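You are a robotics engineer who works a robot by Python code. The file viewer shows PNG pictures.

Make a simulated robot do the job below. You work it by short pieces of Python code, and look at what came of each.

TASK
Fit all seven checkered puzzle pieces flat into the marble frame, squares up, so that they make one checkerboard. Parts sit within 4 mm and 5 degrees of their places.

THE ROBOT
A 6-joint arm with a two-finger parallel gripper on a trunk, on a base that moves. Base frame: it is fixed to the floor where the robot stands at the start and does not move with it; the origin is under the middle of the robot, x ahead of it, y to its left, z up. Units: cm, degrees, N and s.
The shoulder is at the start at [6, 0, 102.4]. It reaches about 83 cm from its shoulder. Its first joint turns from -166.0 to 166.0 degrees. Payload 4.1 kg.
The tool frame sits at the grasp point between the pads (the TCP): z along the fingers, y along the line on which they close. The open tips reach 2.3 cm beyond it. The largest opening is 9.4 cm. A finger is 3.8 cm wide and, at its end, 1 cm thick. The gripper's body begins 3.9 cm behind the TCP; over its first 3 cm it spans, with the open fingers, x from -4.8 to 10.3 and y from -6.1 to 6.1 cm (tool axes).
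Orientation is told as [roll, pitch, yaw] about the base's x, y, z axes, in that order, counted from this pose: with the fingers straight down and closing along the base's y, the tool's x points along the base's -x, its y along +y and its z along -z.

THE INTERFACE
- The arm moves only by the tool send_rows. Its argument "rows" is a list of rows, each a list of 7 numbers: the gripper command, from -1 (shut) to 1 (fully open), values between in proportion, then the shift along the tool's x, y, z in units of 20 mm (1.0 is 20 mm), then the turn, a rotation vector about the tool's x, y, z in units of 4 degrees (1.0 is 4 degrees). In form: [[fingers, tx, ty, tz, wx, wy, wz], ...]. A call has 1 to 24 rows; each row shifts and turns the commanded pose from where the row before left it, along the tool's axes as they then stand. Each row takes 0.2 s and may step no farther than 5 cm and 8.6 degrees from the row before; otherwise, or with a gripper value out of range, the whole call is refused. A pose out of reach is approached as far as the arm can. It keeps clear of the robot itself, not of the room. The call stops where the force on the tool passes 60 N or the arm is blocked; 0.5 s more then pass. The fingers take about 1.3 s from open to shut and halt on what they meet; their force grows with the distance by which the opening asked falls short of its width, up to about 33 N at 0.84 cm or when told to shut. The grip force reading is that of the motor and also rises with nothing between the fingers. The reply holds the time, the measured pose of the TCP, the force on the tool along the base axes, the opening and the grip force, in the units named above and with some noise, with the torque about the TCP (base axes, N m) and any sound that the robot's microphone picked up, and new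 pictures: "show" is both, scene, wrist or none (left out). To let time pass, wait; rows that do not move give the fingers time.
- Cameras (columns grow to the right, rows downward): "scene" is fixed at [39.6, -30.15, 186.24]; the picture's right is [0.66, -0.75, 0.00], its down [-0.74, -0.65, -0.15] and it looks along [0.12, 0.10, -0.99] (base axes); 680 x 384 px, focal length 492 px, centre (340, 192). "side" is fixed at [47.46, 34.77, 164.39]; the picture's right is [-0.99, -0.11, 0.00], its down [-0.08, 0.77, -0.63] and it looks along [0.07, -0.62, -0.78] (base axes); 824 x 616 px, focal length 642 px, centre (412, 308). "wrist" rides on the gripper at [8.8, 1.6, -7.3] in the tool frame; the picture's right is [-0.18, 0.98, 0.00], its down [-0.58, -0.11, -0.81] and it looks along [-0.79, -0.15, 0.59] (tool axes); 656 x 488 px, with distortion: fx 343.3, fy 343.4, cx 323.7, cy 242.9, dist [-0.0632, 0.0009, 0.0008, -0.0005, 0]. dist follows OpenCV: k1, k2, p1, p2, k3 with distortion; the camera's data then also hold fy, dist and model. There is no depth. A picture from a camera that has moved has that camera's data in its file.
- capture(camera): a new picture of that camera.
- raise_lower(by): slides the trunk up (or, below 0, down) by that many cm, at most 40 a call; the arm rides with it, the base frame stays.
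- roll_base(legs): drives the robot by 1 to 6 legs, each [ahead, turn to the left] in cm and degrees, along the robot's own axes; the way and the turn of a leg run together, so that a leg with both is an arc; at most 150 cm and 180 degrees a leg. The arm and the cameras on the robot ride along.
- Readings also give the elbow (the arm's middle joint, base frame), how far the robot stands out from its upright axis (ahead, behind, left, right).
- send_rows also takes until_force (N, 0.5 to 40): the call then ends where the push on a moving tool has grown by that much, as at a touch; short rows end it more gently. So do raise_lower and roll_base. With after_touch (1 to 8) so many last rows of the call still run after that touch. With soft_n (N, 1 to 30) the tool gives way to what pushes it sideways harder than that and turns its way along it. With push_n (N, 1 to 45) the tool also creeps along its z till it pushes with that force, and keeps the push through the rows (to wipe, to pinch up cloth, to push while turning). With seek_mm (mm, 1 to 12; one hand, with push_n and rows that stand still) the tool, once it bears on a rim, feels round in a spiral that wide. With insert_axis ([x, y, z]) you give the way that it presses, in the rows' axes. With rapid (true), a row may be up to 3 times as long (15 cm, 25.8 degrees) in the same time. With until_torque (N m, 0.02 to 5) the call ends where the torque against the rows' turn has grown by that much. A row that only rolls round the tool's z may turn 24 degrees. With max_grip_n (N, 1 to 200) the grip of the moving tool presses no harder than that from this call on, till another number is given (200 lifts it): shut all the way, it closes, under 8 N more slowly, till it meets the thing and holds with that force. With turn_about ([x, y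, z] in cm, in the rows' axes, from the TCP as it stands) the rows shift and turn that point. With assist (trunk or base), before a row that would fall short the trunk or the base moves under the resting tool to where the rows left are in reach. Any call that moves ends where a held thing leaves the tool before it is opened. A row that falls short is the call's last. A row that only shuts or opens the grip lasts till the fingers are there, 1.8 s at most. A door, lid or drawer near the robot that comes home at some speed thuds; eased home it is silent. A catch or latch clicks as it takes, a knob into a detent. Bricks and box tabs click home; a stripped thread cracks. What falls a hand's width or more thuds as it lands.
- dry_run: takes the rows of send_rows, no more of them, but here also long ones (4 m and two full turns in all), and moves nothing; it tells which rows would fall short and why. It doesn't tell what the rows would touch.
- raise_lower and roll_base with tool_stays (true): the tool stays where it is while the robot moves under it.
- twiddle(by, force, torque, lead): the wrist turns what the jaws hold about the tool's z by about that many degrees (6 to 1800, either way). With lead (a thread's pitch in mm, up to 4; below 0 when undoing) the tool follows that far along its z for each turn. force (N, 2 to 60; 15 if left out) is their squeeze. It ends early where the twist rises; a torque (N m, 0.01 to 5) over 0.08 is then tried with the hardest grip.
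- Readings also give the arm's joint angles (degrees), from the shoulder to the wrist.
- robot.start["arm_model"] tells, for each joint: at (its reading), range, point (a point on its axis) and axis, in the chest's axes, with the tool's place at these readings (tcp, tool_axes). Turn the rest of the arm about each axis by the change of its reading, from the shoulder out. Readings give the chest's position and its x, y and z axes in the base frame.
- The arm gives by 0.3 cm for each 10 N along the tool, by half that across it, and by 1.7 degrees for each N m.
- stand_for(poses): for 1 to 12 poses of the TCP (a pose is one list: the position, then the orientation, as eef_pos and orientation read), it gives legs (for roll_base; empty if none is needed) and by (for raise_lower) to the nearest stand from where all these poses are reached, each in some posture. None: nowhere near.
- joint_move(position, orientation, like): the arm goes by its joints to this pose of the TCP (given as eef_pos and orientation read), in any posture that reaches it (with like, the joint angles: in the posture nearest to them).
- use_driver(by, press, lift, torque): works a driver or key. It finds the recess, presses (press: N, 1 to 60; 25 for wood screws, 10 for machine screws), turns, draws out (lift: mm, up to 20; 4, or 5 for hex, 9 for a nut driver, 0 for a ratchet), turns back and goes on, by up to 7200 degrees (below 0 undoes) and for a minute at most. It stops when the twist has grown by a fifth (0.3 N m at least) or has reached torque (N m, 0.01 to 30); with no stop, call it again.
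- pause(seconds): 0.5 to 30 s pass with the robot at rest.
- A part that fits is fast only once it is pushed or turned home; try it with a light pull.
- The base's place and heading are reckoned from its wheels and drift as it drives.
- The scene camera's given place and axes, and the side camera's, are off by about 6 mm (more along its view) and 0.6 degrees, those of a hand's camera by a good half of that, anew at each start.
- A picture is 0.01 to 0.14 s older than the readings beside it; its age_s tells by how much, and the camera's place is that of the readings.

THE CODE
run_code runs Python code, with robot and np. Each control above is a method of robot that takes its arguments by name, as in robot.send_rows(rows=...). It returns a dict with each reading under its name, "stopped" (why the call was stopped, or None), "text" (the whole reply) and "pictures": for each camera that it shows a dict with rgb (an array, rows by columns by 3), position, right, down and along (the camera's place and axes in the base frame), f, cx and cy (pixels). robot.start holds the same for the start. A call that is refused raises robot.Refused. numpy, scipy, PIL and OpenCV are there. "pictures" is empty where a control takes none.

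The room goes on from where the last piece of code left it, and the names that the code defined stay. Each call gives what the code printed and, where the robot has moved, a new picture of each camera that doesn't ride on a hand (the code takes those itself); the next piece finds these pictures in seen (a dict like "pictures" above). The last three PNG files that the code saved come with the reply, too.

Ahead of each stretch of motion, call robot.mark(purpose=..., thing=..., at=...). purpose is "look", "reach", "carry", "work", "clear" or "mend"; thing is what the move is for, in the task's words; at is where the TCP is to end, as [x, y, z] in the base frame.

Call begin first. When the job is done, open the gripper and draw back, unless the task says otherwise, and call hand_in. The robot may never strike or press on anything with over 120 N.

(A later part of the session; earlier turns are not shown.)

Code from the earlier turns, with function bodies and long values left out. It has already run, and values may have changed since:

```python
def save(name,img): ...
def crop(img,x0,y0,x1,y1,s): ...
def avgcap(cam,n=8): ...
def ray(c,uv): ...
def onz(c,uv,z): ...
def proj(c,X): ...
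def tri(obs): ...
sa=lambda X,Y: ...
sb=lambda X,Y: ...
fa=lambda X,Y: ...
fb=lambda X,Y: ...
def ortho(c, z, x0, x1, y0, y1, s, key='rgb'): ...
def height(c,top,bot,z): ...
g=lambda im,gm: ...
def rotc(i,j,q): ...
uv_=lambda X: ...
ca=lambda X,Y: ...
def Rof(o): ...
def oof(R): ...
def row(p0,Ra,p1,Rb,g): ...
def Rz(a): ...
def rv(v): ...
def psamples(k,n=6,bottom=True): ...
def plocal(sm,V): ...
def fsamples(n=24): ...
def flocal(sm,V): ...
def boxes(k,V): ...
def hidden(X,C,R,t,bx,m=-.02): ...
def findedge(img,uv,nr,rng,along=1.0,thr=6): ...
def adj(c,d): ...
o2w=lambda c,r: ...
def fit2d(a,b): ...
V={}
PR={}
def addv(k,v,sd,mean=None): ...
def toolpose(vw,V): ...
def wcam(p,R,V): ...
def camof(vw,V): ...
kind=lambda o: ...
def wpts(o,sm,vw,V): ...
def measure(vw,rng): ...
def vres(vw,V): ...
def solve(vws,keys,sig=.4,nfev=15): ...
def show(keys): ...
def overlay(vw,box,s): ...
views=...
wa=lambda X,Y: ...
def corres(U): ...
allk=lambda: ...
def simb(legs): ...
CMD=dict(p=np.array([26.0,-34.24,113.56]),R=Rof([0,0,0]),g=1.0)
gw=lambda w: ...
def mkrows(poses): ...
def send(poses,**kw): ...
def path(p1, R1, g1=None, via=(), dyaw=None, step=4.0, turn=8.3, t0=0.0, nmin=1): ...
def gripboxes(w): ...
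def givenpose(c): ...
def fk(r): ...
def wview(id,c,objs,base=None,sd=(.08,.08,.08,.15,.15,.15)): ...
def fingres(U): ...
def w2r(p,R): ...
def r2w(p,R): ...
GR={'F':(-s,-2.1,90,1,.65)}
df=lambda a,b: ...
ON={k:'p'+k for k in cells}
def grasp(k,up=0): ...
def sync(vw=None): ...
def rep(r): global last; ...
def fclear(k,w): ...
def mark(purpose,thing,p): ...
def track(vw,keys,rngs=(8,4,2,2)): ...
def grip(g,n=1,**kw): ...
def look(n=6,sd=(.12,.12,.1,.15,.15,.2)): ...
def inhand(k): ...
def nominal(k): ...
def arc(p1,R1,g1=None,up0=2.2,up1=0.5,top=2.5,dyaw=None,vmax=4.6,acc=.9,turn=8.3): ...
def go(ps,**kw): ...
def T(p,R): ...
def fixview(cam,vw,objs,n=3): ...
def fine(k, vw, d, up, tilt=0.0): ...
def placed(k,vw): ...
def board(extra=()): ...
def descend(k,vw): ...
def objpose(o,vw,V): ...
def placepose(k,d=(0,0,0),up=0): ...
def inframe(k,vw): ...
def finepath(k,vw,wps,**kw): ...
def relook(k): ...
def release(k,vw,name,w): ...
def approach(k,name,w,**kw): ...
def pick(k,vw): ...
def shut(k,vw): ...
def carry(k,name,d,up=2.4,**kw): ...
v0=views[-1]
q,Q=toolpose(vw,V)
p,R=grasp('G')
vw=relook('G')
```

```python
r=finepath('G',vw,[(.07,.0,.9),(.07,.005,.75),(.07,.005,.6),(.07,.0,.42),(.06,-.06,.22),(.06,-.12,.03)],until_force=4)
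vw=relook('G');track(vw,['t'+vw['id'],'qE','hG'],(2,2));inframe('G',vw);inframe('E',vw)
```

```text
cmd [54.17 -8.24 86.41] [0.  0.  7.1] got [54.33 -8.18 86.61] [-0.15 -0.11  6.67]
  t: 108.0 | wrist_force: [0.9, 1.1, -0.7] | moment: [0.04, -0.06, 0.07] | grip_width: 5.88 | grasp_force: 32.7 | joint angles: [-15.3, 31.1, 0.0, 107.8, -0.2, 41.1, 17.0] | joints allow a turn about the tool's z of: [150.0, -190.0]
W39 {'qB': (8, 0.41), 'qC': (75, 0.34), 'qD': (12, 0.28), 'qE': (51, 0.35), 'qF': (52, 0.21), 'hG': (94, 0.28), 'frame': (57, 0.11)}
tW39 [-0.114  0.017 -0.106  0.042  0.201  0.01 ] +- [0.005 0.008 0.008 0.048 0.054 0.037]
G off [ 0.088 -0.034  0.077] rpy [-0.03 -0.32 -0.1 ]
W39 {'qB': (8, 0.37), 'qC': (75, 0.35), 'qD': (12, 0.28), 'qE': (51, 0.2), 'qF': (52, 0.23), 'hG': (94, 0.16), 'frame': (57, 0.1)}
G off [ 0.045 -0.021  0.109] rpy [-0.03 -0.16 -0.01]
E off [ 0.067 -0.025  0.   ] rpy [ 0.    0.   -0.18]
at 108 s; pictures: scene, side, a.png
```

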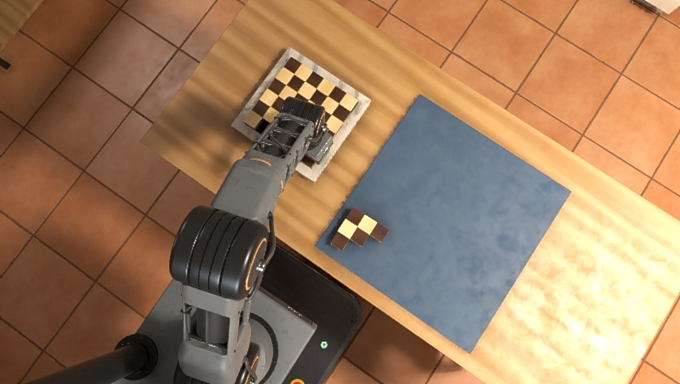

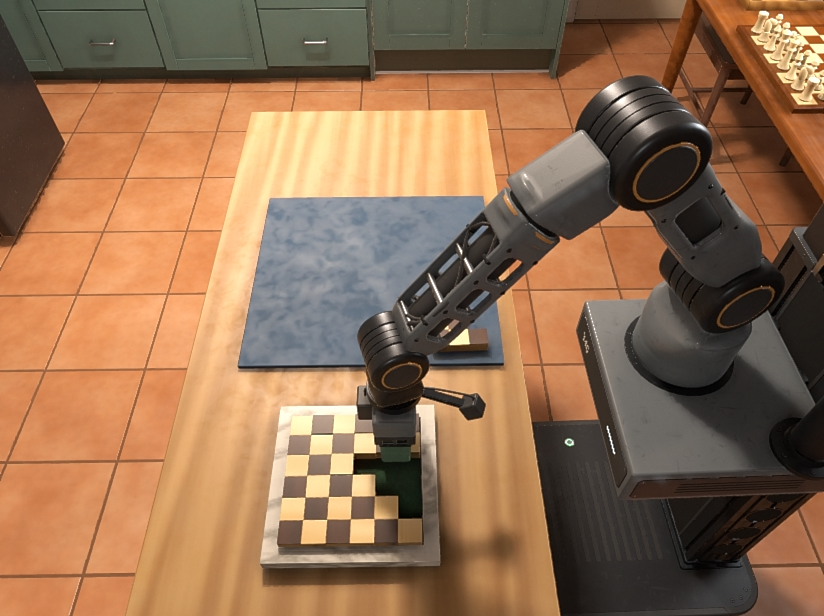

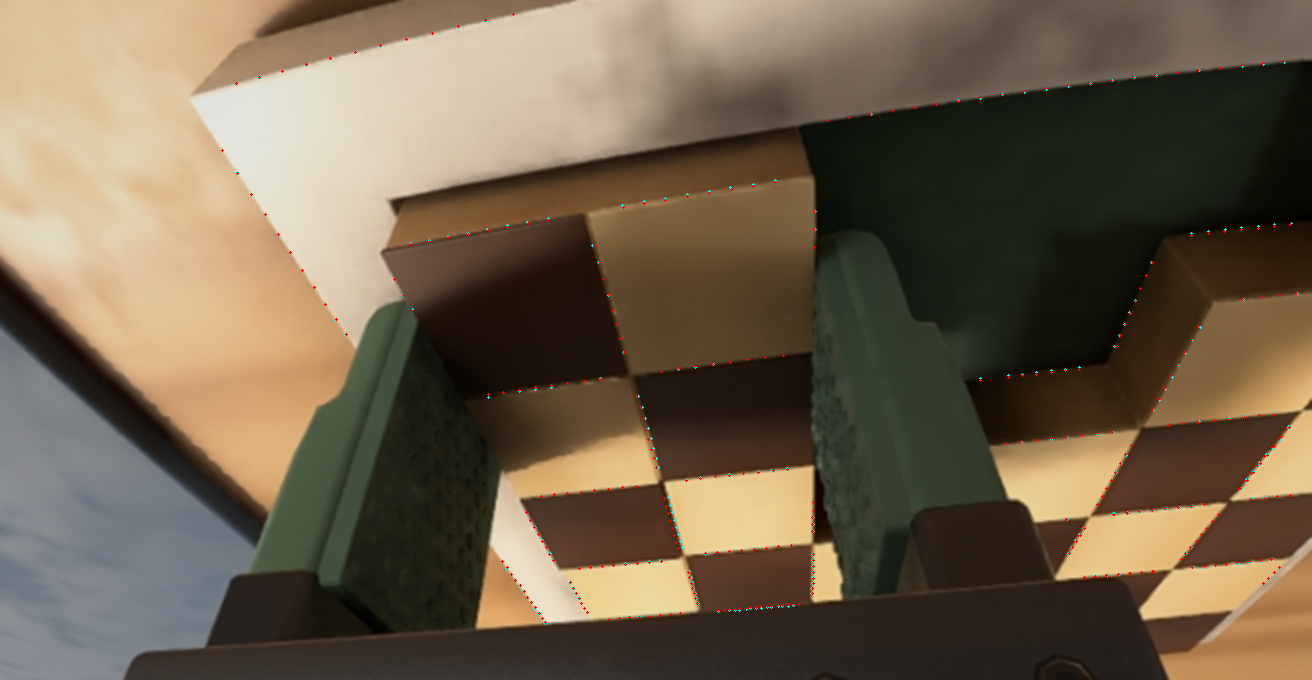

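```python
GR['A']=(-3.75,-1.5,0,2,.55)
release('G',vw,'sixth',6.9)
vw=approach('A','seventh',7.6)
vs=board();save('b.png',overlay(vs[1],(255,395,450,580),6))
```

```text
cmd [54.17 -8.24 86.41] [0.  0.  7.1] got [54.31 -8.18 86.59] [-0.14 -0.12  6.69]
  t: 108.8 | wrist_force: [-0.8, 0.1, 0.0] | mean force: [-0.17, 0.39, -0.29] | moment: [0.01, -0.01, -0.01] | grip_width: 6.88 | grasp_force: 0.0 | joint angles: [-15.3, 31.1, 0.0, 107.9, -0.2, 41.1, 17.0] | joints allow a turn about the tool's z of: [150.0, -190.0]
cmd [ 46.05 -27.44  88.98] [0.   0.   8.43] got [ 46.15 -27.37  89.14] [-0.13 -0.16  8.46]
  t: 111.4 | wrist_force: [0.5, 0.6, 0.5] | moment: [0.03, 0.02, -0.01] | grip_width: 7.56 | grasp_force: 0.0 | joint angles: [11.2, 11.7, 0.0, 133.1, -0.3, 35.2, -10.9] | joints allow a turn about the tool's z of: [180.0, -160.0]
W40 {'pA': (155, 0.23), 'qD': (2, 0.23), 'qE': (6, 0.26), 'qG': (23, 0.35), 'frame': (7, 0.51)}
tW40 [-0.113 -0.08  -0.059 -0.028  0.275 -0.056] +- [0.01  0.007 0.015 0.049 0.094 0.056]
frame moved [-0.003 -0.001 -0.025]
B off [0.068 0.14  0.   ] rpy [ 0.    0.   -0.16]
C off [0.115 0.062 0.   ] rpy [0.   0.   0.04]
D off [0.077 0.09  0.   ] rpy [0.  0.  0.5]
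E off [ 0.118 -0.004  0.   ] rpy [0.   0.   0.07]
F off [0.068 0.053 0.   ] rpy [ 0.    0.   -0.04]
G off [ 0.114 -0.042  0.   ] rpy [ 0.   0.  -0.1]
at 111 s; pictures: scene, side, a.png, b.png
```

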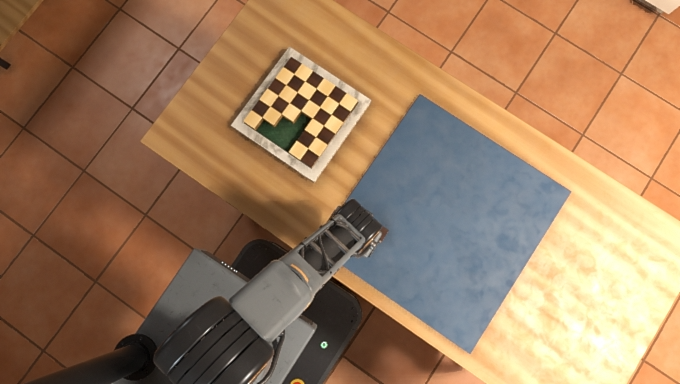

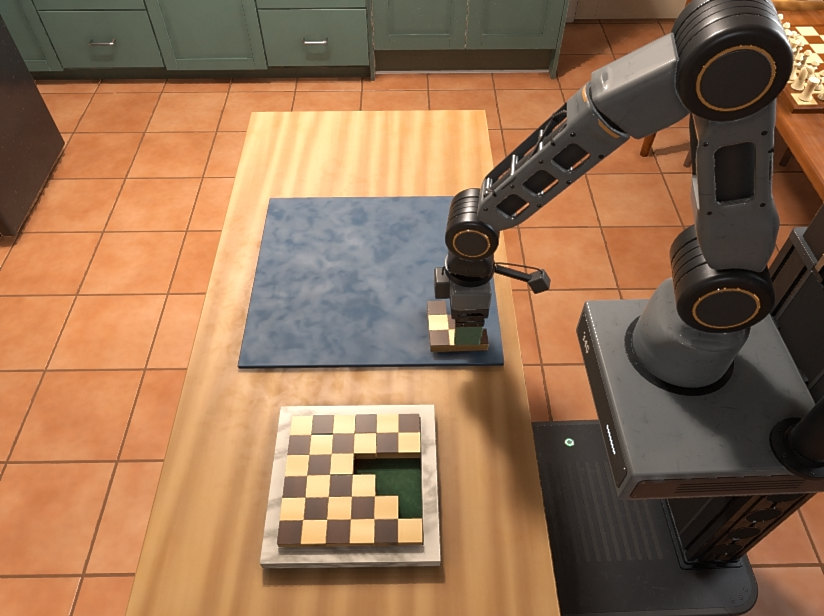

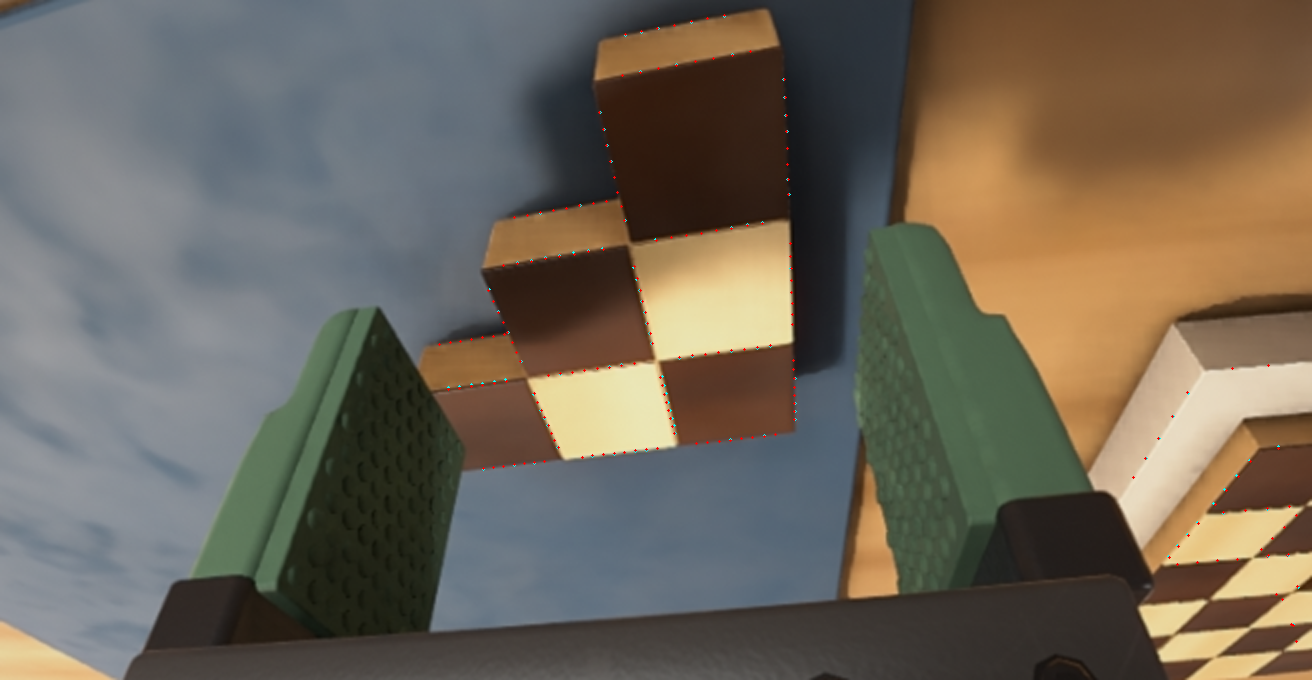

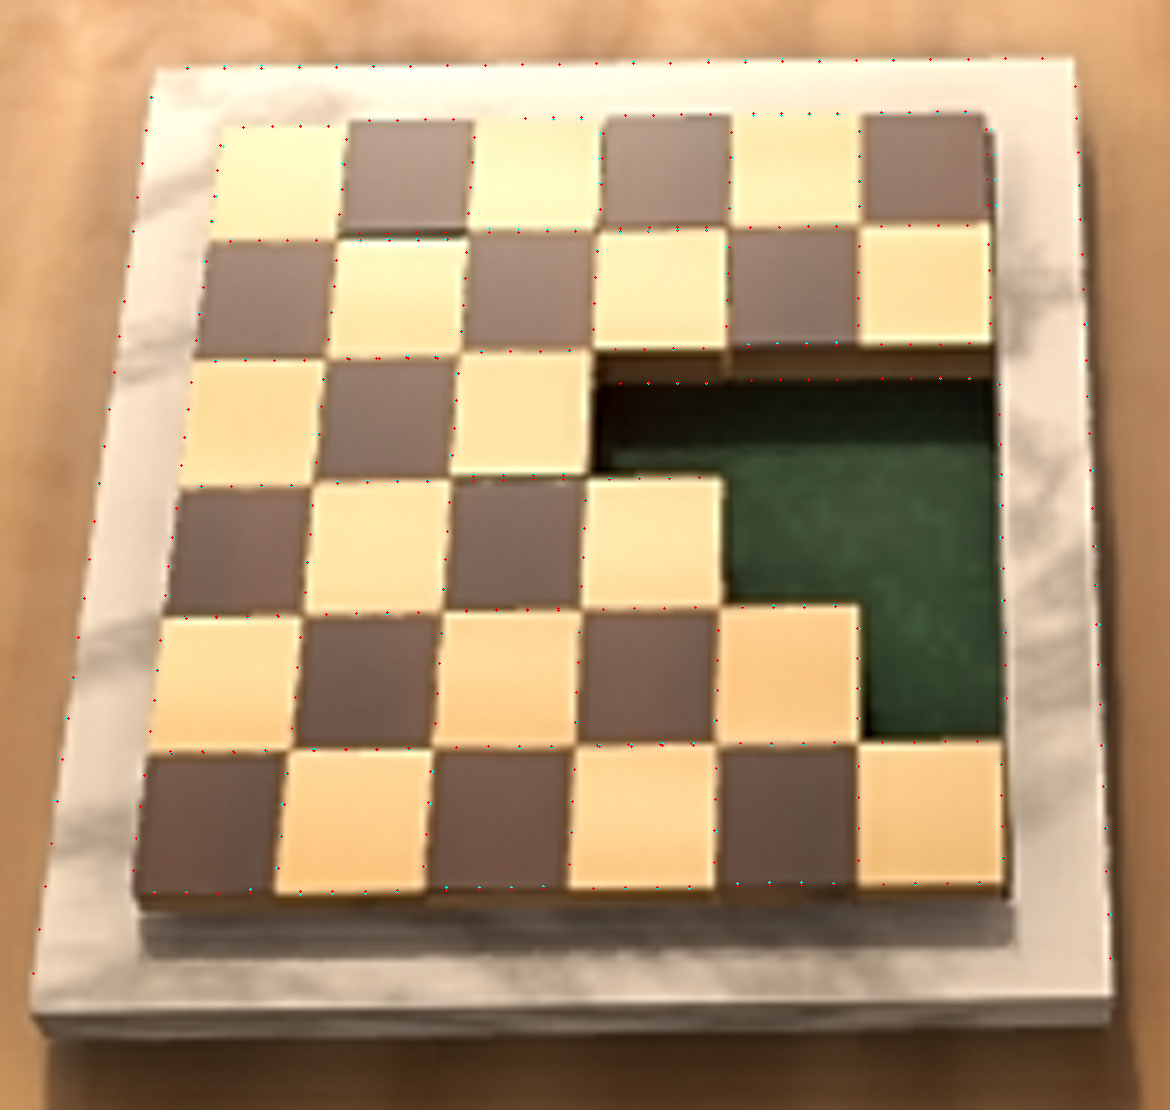

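```python
GR['A']=(-3.75,-1.5,0,2,.5)
descend('A',vw)
v0=vw;vw=look();V['t'+vw['id']]=V['t'+v0['id']].copy();track(vw,['t'+vw['id']]);q,Q=toolpose(vw,V);p,R=grasp('A');print('at grasp',(q-p).round(2),(oof(Q)-oof(R)).round(2))
save('a.png',overlay(vw,(0,0,656,340),2))
if np.median(np.abs(np.concatenate(vres(vw,V))))<.5 and np.abs(q-p).max()<.25 and abs((q-p)[2])<.11:
    vw=shut('A',vw)
```

```text
correction [ 0.02  0.   -2.85] [ 0.12 -0.11  0.03]
cmd [ 46.07 -27.44  86.13] [0.   0.   8.46] got [ 46.17 -27.36  86.26] [-0.12 -0.03  8.42]
  t: 112.4 | wrist_force: [0.0, -0.2, -0.7] | moment: [0.01, -0.01, 0.02] | grip_width: 7.56 | grasp_force: 0.0 | joint angles: [11.0, 16.5, 0.0, 133.6, -0.3, 29.9, -10.7] | joints allow a turn about the tool's z of: [180.0, -160.0]
W41 {'pA': (143, 0.2), 'qG': (3, 1.61), 'frame': (6, 0.23)}
at grasp [-0.01  0.06 -0.07] [-0.12  0.23 -0.02]
cmd [ 46.07 -27.44  86.13] [0.   0.   8.46] got [ 46.18 -27.37  86.29] [-0.13 -0.06  8.42]
  t: 113.7 | wrist_force: [-0.6, -0.7, 0.1] | mean force: [-0.09, -0.12, 0.26] | moment: [0.02, -0.02, -0.02] | grip_width: 5.86 | grasp_force: 32.3 | joint angles: [11.0, 16.5, 0.0, 133.6, -0.3, 29.9, -10.6] | joints allow a turn about the tool's z of: [180.0, -160.0]
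W42 {'hA': (117, 0.23), 'qG': (3, 1.63), 'frame': (6, 0.07)}
hA [ 3.793  1.487 -0.308 -1.751  0.104 -0.36 ] +- [0.012 0.008 0.087 0.012 0.115 0.107]
[ 3.75        1.5         0.         -1.8         0.12492211 -0.234532  ]
at 114 s; pictures: scene, side, a.png, b.png
```

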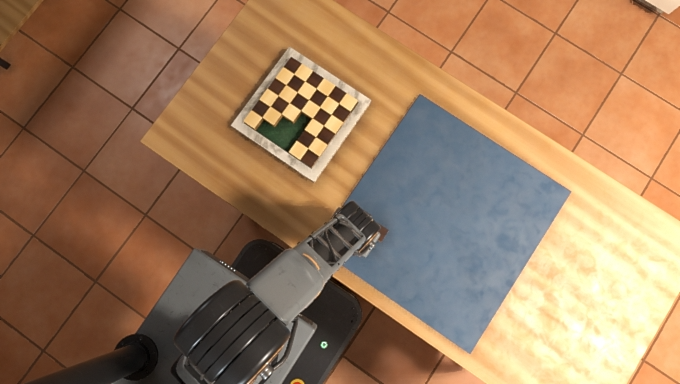

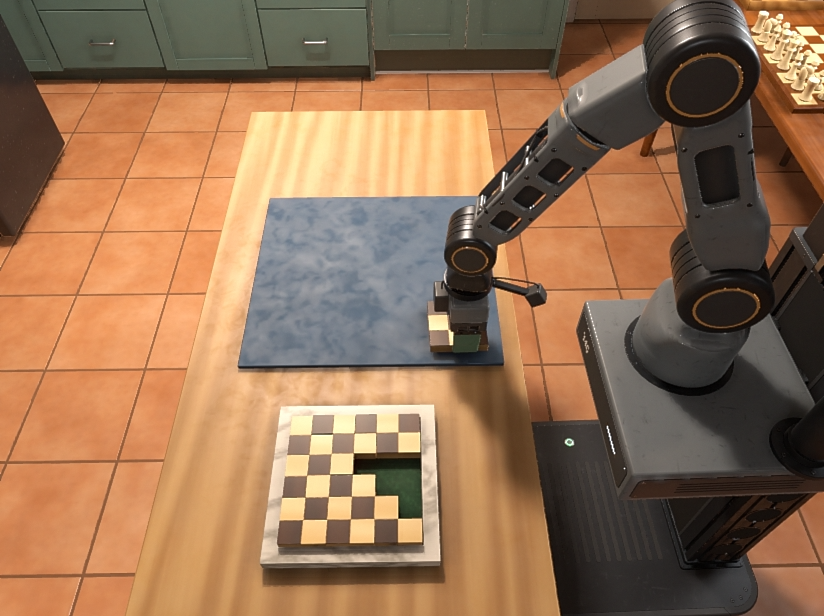

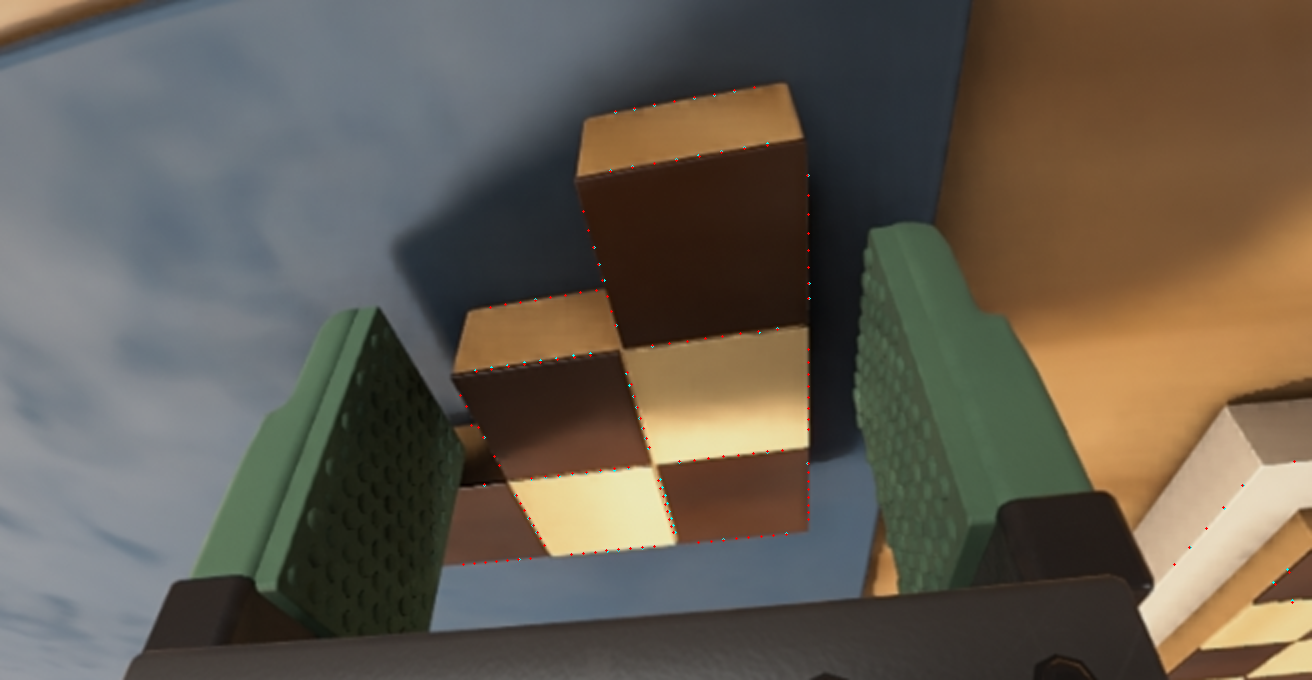

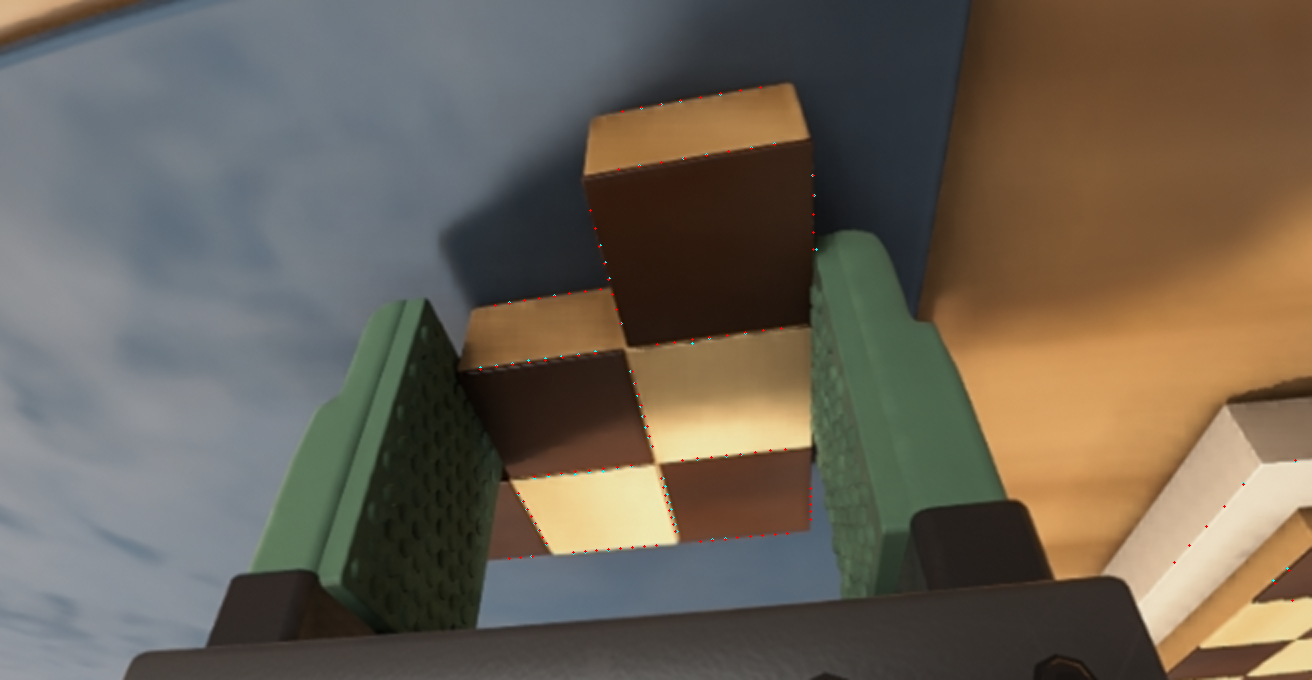

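```python
PR['hA'][1][2]=.2;V['hA'][1:3]=[1.507,0]
p,R=placepose('A',(-.15,.03,0),2.35);dy=(oof(R)[2]-oof(CMD['R'])[2])%360;print(p,dy)
p0,Rs=CMD['p'].copy(),CMD['R'].copy()
w=np.r_[0,.6,np.ones(21),.6];qq=np.cumsum(w)/w.sum();ps=[]
for i in range(24):
    t=(i+1)/24;u=np.clip((t-.05)/.9,0,1);u=u*u*(3-2*u)
    z=np.interp(t,[0,1/24,2/24,3/24,5/24,.4,.7,.85,1],[0,.8,1.8,2.7,3.8,4.4,4.2,3.5,p[2]-p0[2]])
    ps.append((np.r_[(p0+(p-p0)*u)[:2],p0[2]+z],Rz(dy*qq[i])@Rs,-1))
mark('carry','seventh checkered puzzle piece',placepose('A')[0]);go(ps)
vw=look();track(vw,['t'+vw['id']],(16,10,6,4));track(vw,['t'+vw['id'],'hA'],(3,2));show(['hA','t'+vw['id']]);inframe('A',vw)
save('a.png',overlay(vw,(0,0,656,340),2))
```

```text
[55.24514124 -1.91775005 88.92522444] 178.3248704899933
cmd [55.25 -1.92 88.93] [   0.      0.   -173.22] got [55.23 -2.   88.95] [   0.11   -0.05 -173.22]
  t: 118.9 | wrist_force: [0.0, 0.2, -0.7] | moment: [-0.02, 0.01, 0.02] | grip_width: 5.86 | grasp_force: 33.4 | joint angles: [-21.7, 33.7, 0.0, 98.0, -0.1, 48.4, -156.5] | joints allow a turn about the tool's z of: [330.0, -10.0]
W43 {'hA': (114, 0.32), 'qC': (69, 0.21), 'qD': (14, 0.98), 'qE': (32, 0.25), 'qF': (55, 0.25), 'qG': (68, 0.2), 'frame': (58, 0.11)}
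W43 {'hA': (115, 0.21), 'qC': (69, 0.22), 'qD': (14, 1.11), 'qE': (32, 0.22), 'qF': (55, 0.2), 'qG': (68, 0.17), 'frame': (58, 0.1)}
hA [ 3.79   1.485 -0.238 -1.752  0.132 -0.344] +- [0.012 0.008 0.082 0.012 0.116 0.103]
tW43 [-0.015  0.114 -0.043 -0.067 -0.059 -0.156] +- [0.006 0.006 0.004 0.035 0.062 0.033]
A off [-0.166  0.081  2.313] rpy [-0.31  0.34 -0.4 ]
at 119 s; pictures: scene, side, a.png
```

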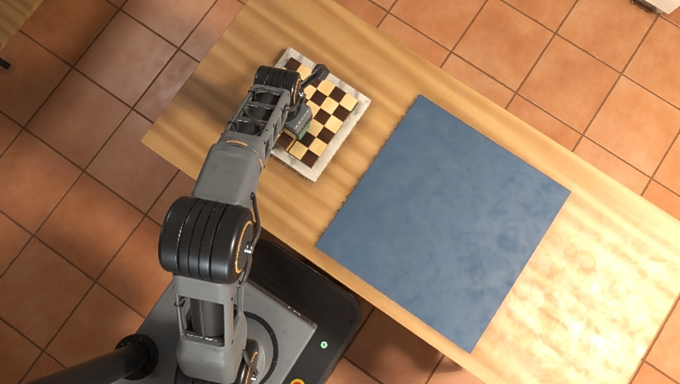

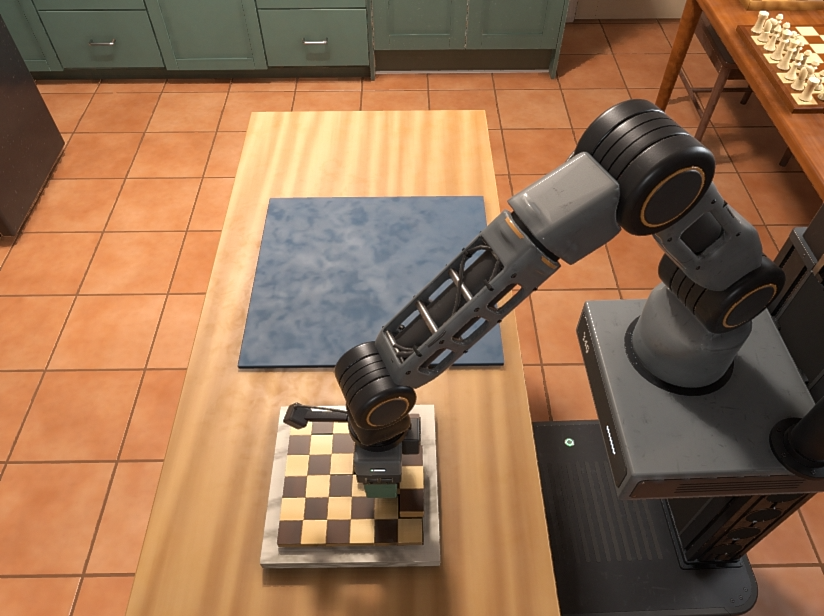

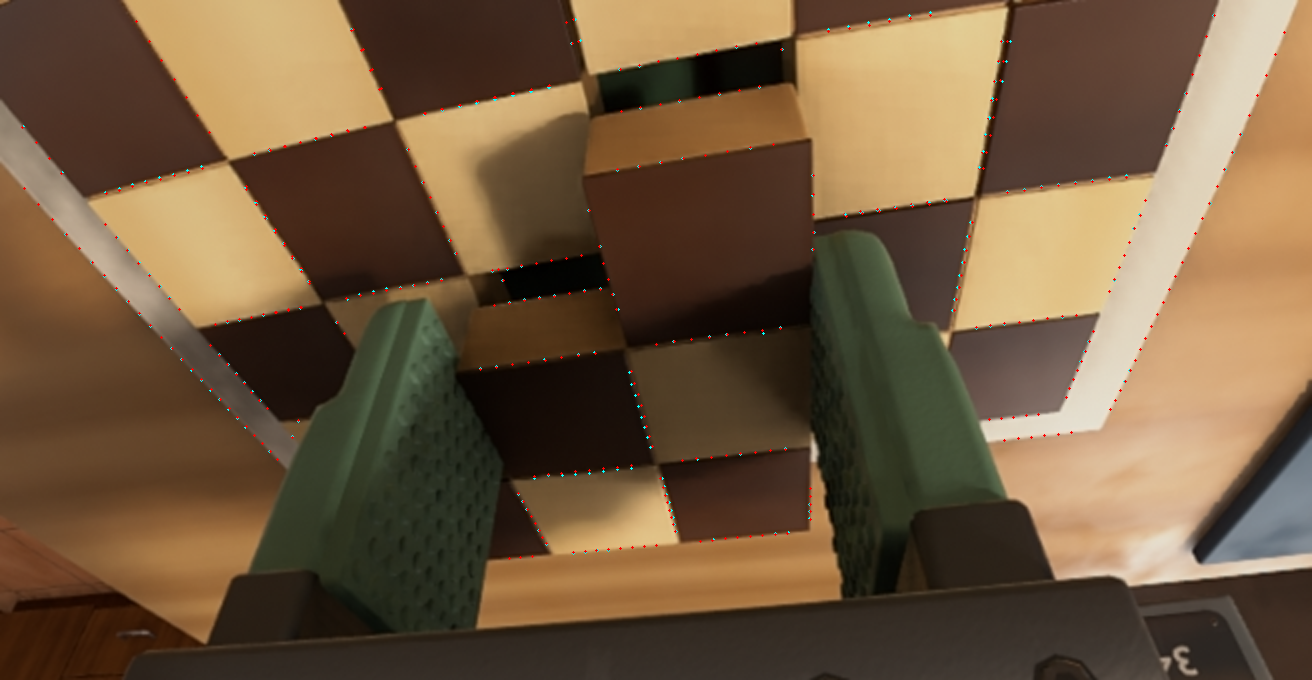

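```python
r=finepath('A',vw,[(-.12,.04,2.08),(-.1,.03,1.92)],until_force=3)
vw=relook('A');off,e=inframe('A',vw)
if abs(off[1]-.03)<.045 and abs(e[2])<.3 and off[0]<.08 and not r['stopped']:
    r=finepath('A',vw,[(off[0],(off[1]+.03)/2,1.72,e[2]),(off[0],(off[1]+.03)/2,1.52,e[2]),(0.,.03,1.25,e[2]/2),(.06,.03,.95)],until_force=3)
    vw=relook('A')
```

```text
cmd [55.32 -1.95 88.53] [   0.      0.   -172.82] got [55.43 -1.95 88.56] [   0.16   -0.17 -172.95]
  t: 119.7 | wrist_force: [0.5, 0.4, -0.5] | moment: [-0.02, -0.04, 0.03] | grip_width: 5.86 | grasp_force: 32.3 | joint angles: [-21.5, 34.4, 0.0, 97.7, -0.2, 48.1, -157.1] | joints allow a turn about the tool's z of: [330.0, -10.0]
W44 {'hA': (100, 0.17), 'qC': (53, 0.22), 'qD': (17, 1.01), 'qE': (31, 0.38), 'qF': (57, 0.23), 'qG': (72, 0.48), 'frame': (57, 0.09)}
tW44 [ 0.01   0.014 -0.092 -0.058 -0.121  0.015] +- [0.005 0.006 0.004 0.033 0.061 0.031]
A off [ 0.049 -0.011  1.873] rpy [-0.37  0.4   0.04]
A off [ 0.049 -0.011  1.873] rpy [-0.37  0.4   0.04]
cmd [55.32 -1.91 87.61] [   0.      0.   -172.87] got [55.31 -1.88 87.62] [   0.26   -0.07 -172.93]
  t: 120.8 | wrist_force: [0.1, -1.4, -1.4] | moment: [0.0, -0.01, 0.04] | grip_width: 5.86 | grasp_force: 32.6 | joint angles: [-21.7, 35.1, 0.0, 98.2, -0.2, 46.8, -156.9] | joints allow a turn about the tool's z of: [330.0, -10.0]
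W45 {'hA': (99, 0.17), 'qC': (61, 0.24), 'qD': (18, 0.87), 'qE': (42, 0.38), 'qF': (55, 0.27), 'qG': (72, 0.37), 'frame': (50, 0.11)}
tW45 [-0.078  0.026 -0.006  0.021 -0.07  -0.053] +- [0.004 0.005 0.004 0.031 0.059 0.03 ]
A off [-0.143  0.09   1.018] rpy [-0.38  0.34 -0.  ]
at 121 s; pictures: scene, side, a.png
```

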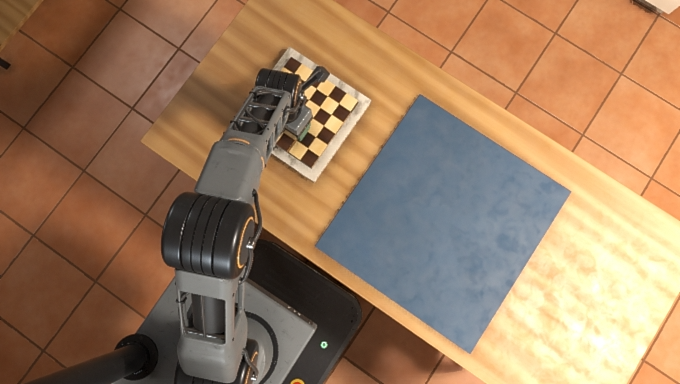

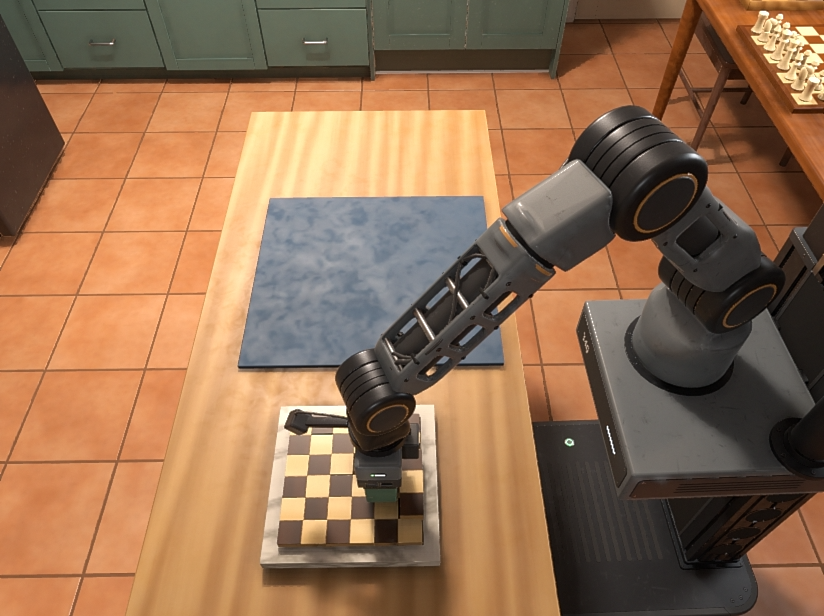

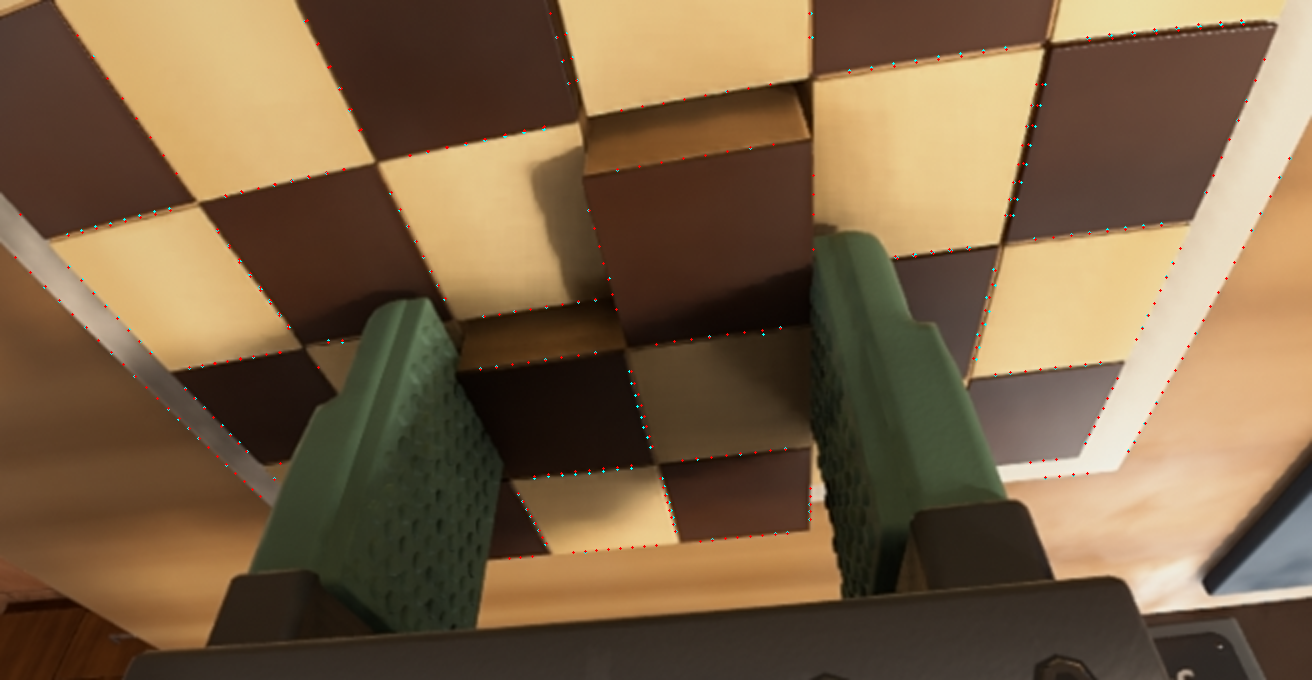

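```python
r=finepath('A',vw,[(.02,.06,.97),(.12,.05,.9),(.12,.05,.73),(.11,.05,.6)],until_force=4)
vw=relook('A');track(vw,['t'+vw['id'],'hA'],(2,2));show(['hA']);inframe('A',vw)
save('b.png',crop(avgcap('side',2)['rgb'],340,420,450,560,8))
```

```text
cmd [55.58 -1.92 87.19] [   0.      0.   -172.86] got [55.52 -1.92 87.33] [   0.11   -0.15 -172.88]
  t: 122.0 | wrist_force: [-0.4, -0.3, -0.5] | moment: [-0.02, -0.02, -0.02] | grip_width: 5.86 | grasp_force: 32.6 | joint angles: [-21.5, 36.0, 0.0, 97.5, -0.2, 46.6, -157.1] | joints allow a turn about the tool's z of: [330.0, -10.0]
W46 {'hA': (100, 0.18), 'qC': (46, 0.21), 'qD': (22, 0.67), 'qE': (39, 0.44), 'qF': (59, 0.36), 'qG': (70, 0.33), 'frame': (50, 0.14)}
tW46 [ 0.036  0.053 -0.093 -0.108 -0.154 -0.129] +- [0.004 0.005 0.004 0.03  0.058 0.03 ]
A off [0.175 0.042 0.638] rpy [-0.37  0.35 -0.03]
W46 {'hA': (101, 0.22), 'qC': (46, 0.21), 'qD': (22, 0.67), 'qE': (39, 0.37), 'qF': (59, 0.36), 'qG': (70, 0.35), 'frame': (50, 0.13)}
hA [ 3.771  1.498 -0.182 -1.737  0.111 -0.226] +- [0.015 0.008 0.083 0.014 0.118 0.109]
A off [0.193 0.032 0.658] rpy [-0.35  0.24  0.03]
at 122 s; pictures: scene, side, a.png, b.png
```

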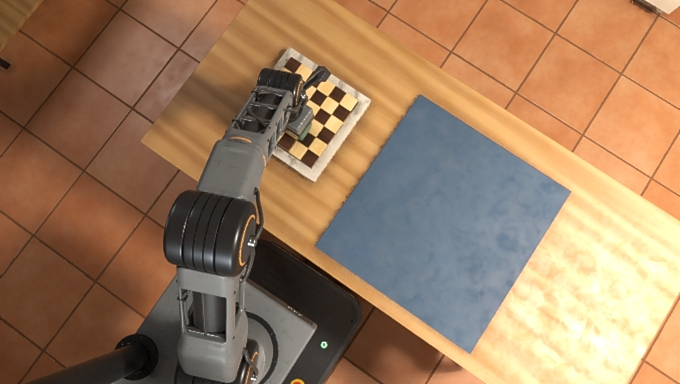

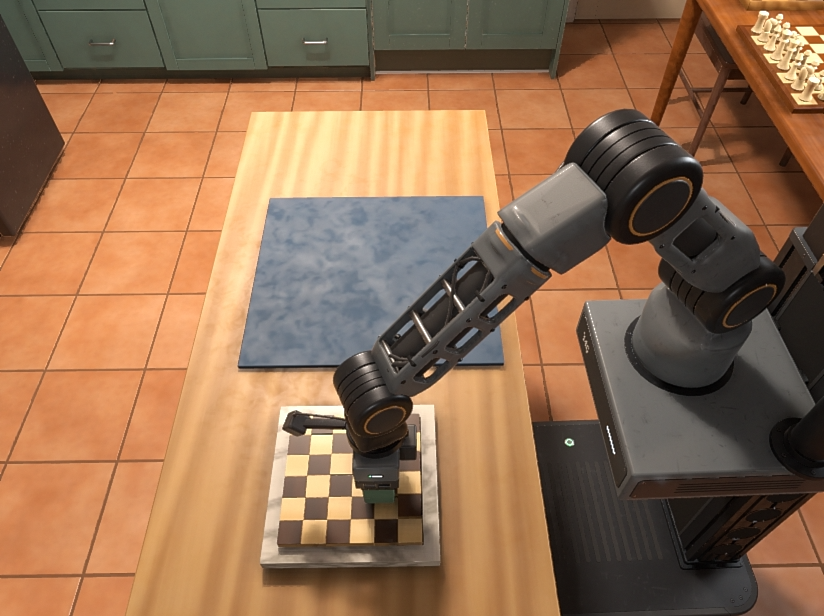

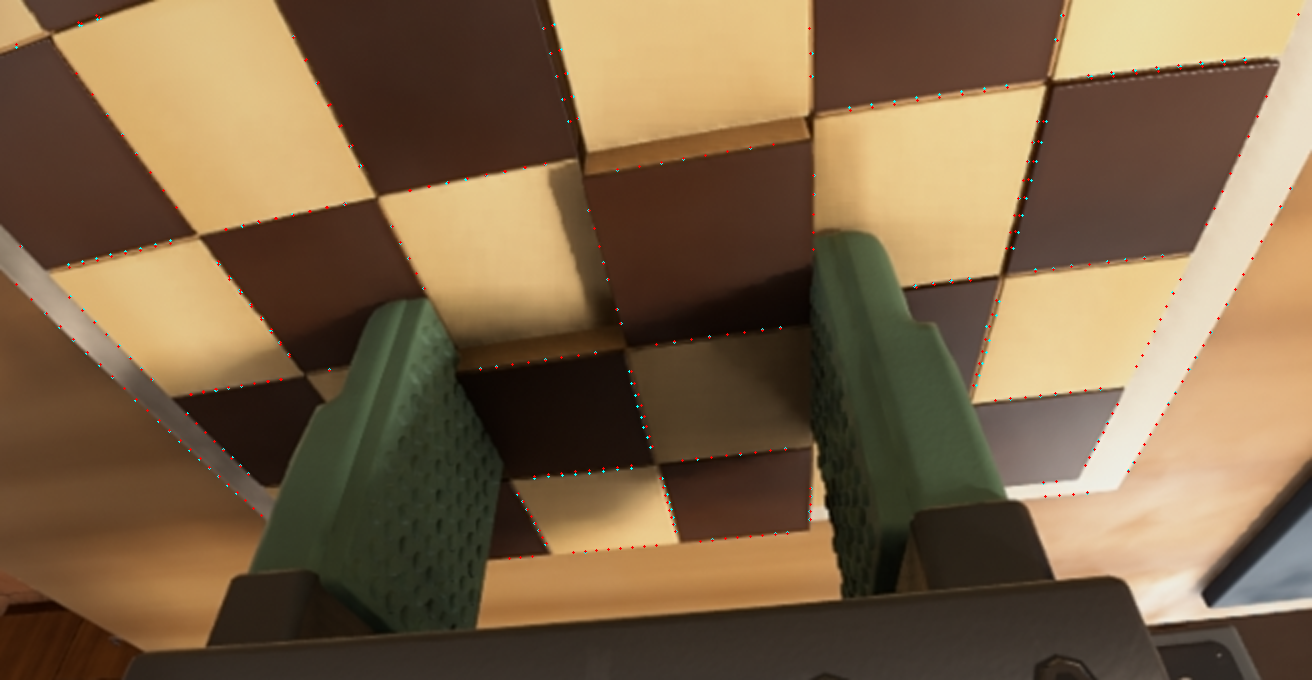

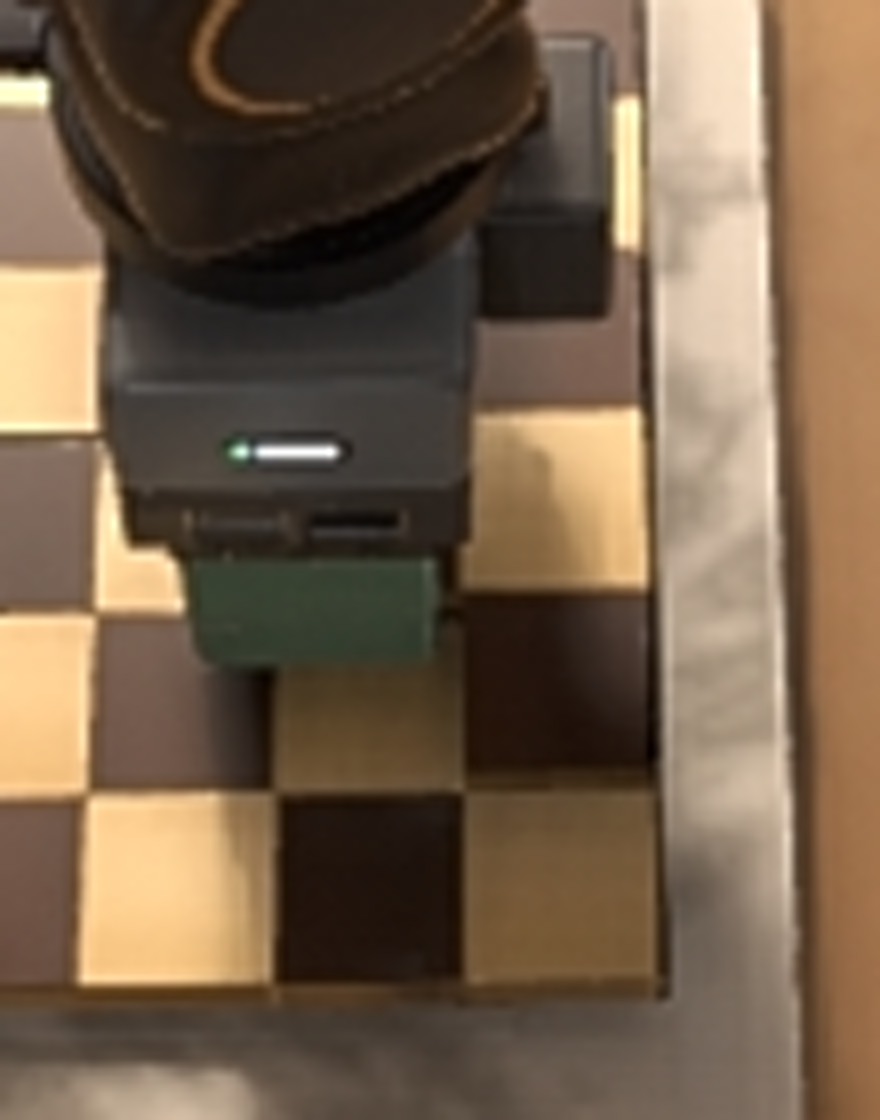

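```python
release('A',vw,'seventh',6.9)
addv('hA2',V['hA']+[0,0,0,-.65,0,0],[.3,.3,2,.6,5,5]);ON['A']='hA2'
v0=vw;vw=look();V['t'+vw['id']]=V['t'+v0['id']].copy();track(vw,['t'+vw['id'],'hA2'],(8,4,2,2));inframe('A',vw)
save('a.png',overlay(vw,(0,0,656,340),2))
```

```text
cmd [55.58 -1.92 87.19] [   0.      0.   -172.86] got [55.53 -1.92 87.3 ] [   0.1    -0.14 -172.9 ]
  t: 122.8 | wrist_force: [0.0, 0.6, 0.4] | mean force: [-0.21, -0.37, -0.1] | moment: [0.02, 0.06, 0.03] | grip_width: 6.87 | grasp_force: 0.1 | joint angles: [-21.5, 36.0, 0.0, 97.5, -0.2, 46.6, -157.0] | joints allow a turn about the tool's z of: [330.0, -10.0]
W47 {'hA2': (122, 0.4), 'qC': (47, 0.14), 'qD': (22, 0.62), 'qE': (35, 0.46), 'qF': (60, 0.32), 'qG': (58, 0.21), 'frame': (72, 0.14)}
A off [ 0.412 -0.031  0.281] rpy [-0.67 -2.13  0.59]
at 123 s; pictures: scene, side, a.png
```

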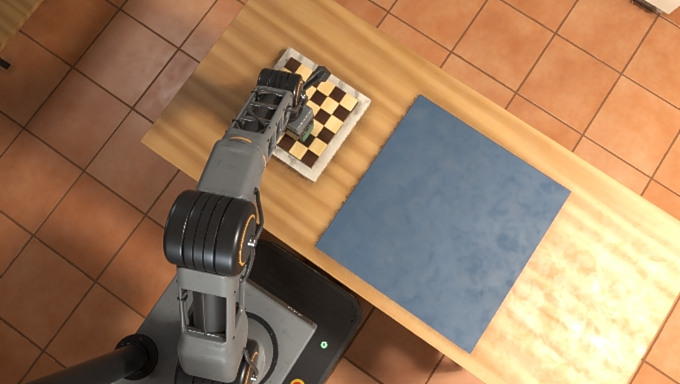

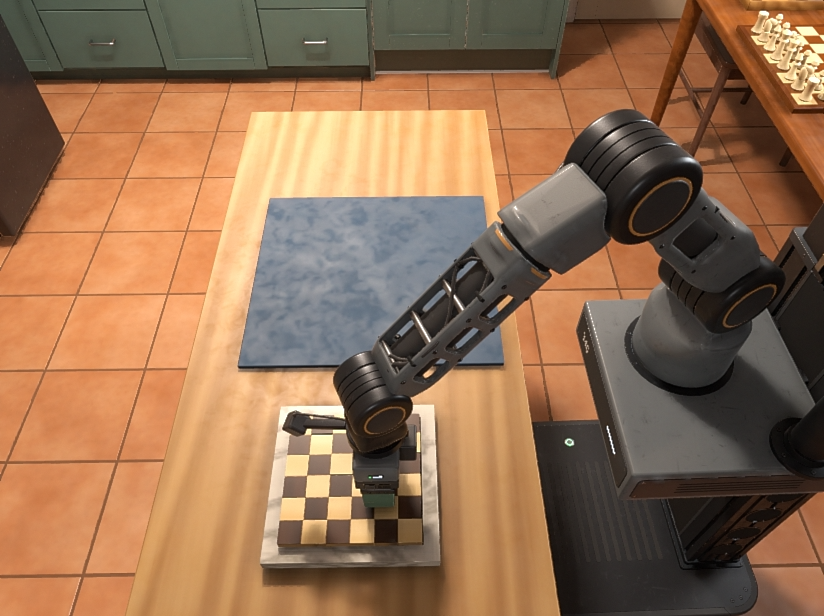

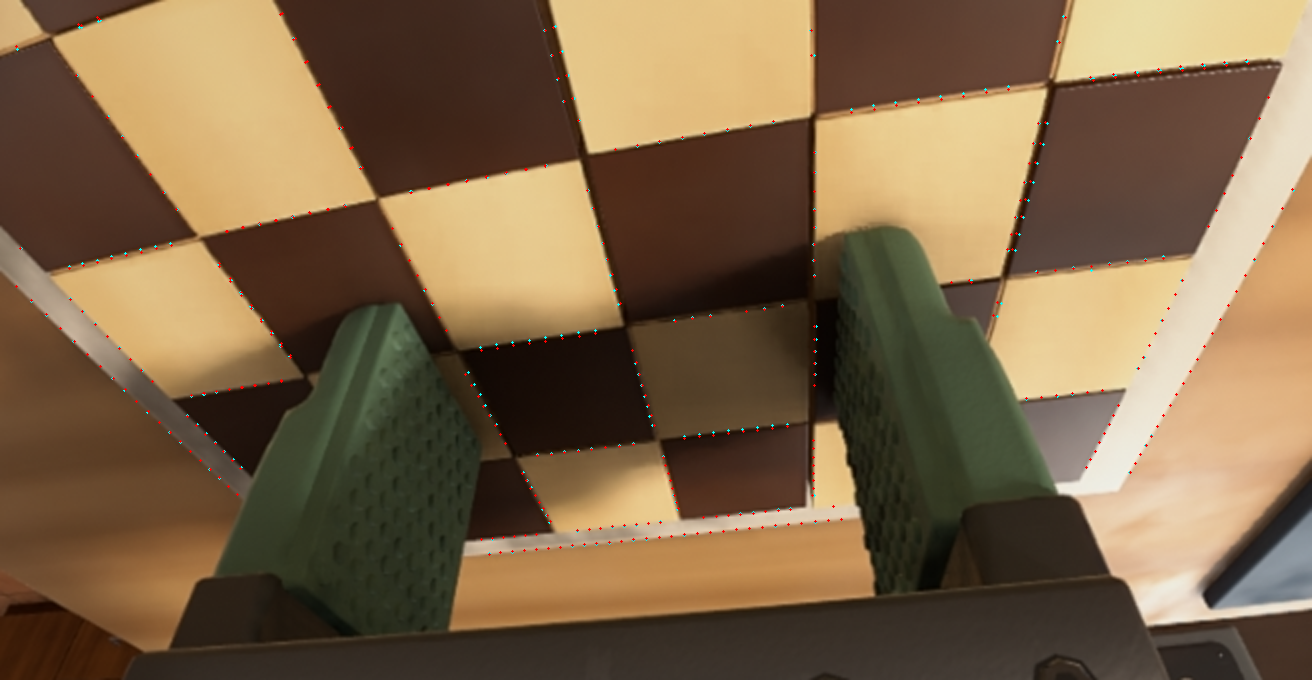

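```python
ON['A']='qA';vw['objs']=list(ON.values())+['frame'];track(vw,['t'+vw['id'],'qA'],(4,2,2));inframe('A',vw)
d=avgcap('side',4)
save('a.png',(255*(crop(np.clip(vw['img'],0,255).astype(np.uint8),200,30,460,290,5)/255.)**.7).astype(np.uint8))
save('b.png',crop(d['rgb'],340,420,450,560,8))
```

```text
W47 {'qA': (118, 0.4), 'qC': (71, 0.24), 'qD': (23, 0.73), 'qE': (52, 0.77), 'qF': (60, 0.35), 'qG': (72, 0.26), 'frame': (73, 0.13)}
A off [0.155 0.057 0.   ] rpy [0.   0.   0.65]
at 123 s; pictures: a.png, b.png
```

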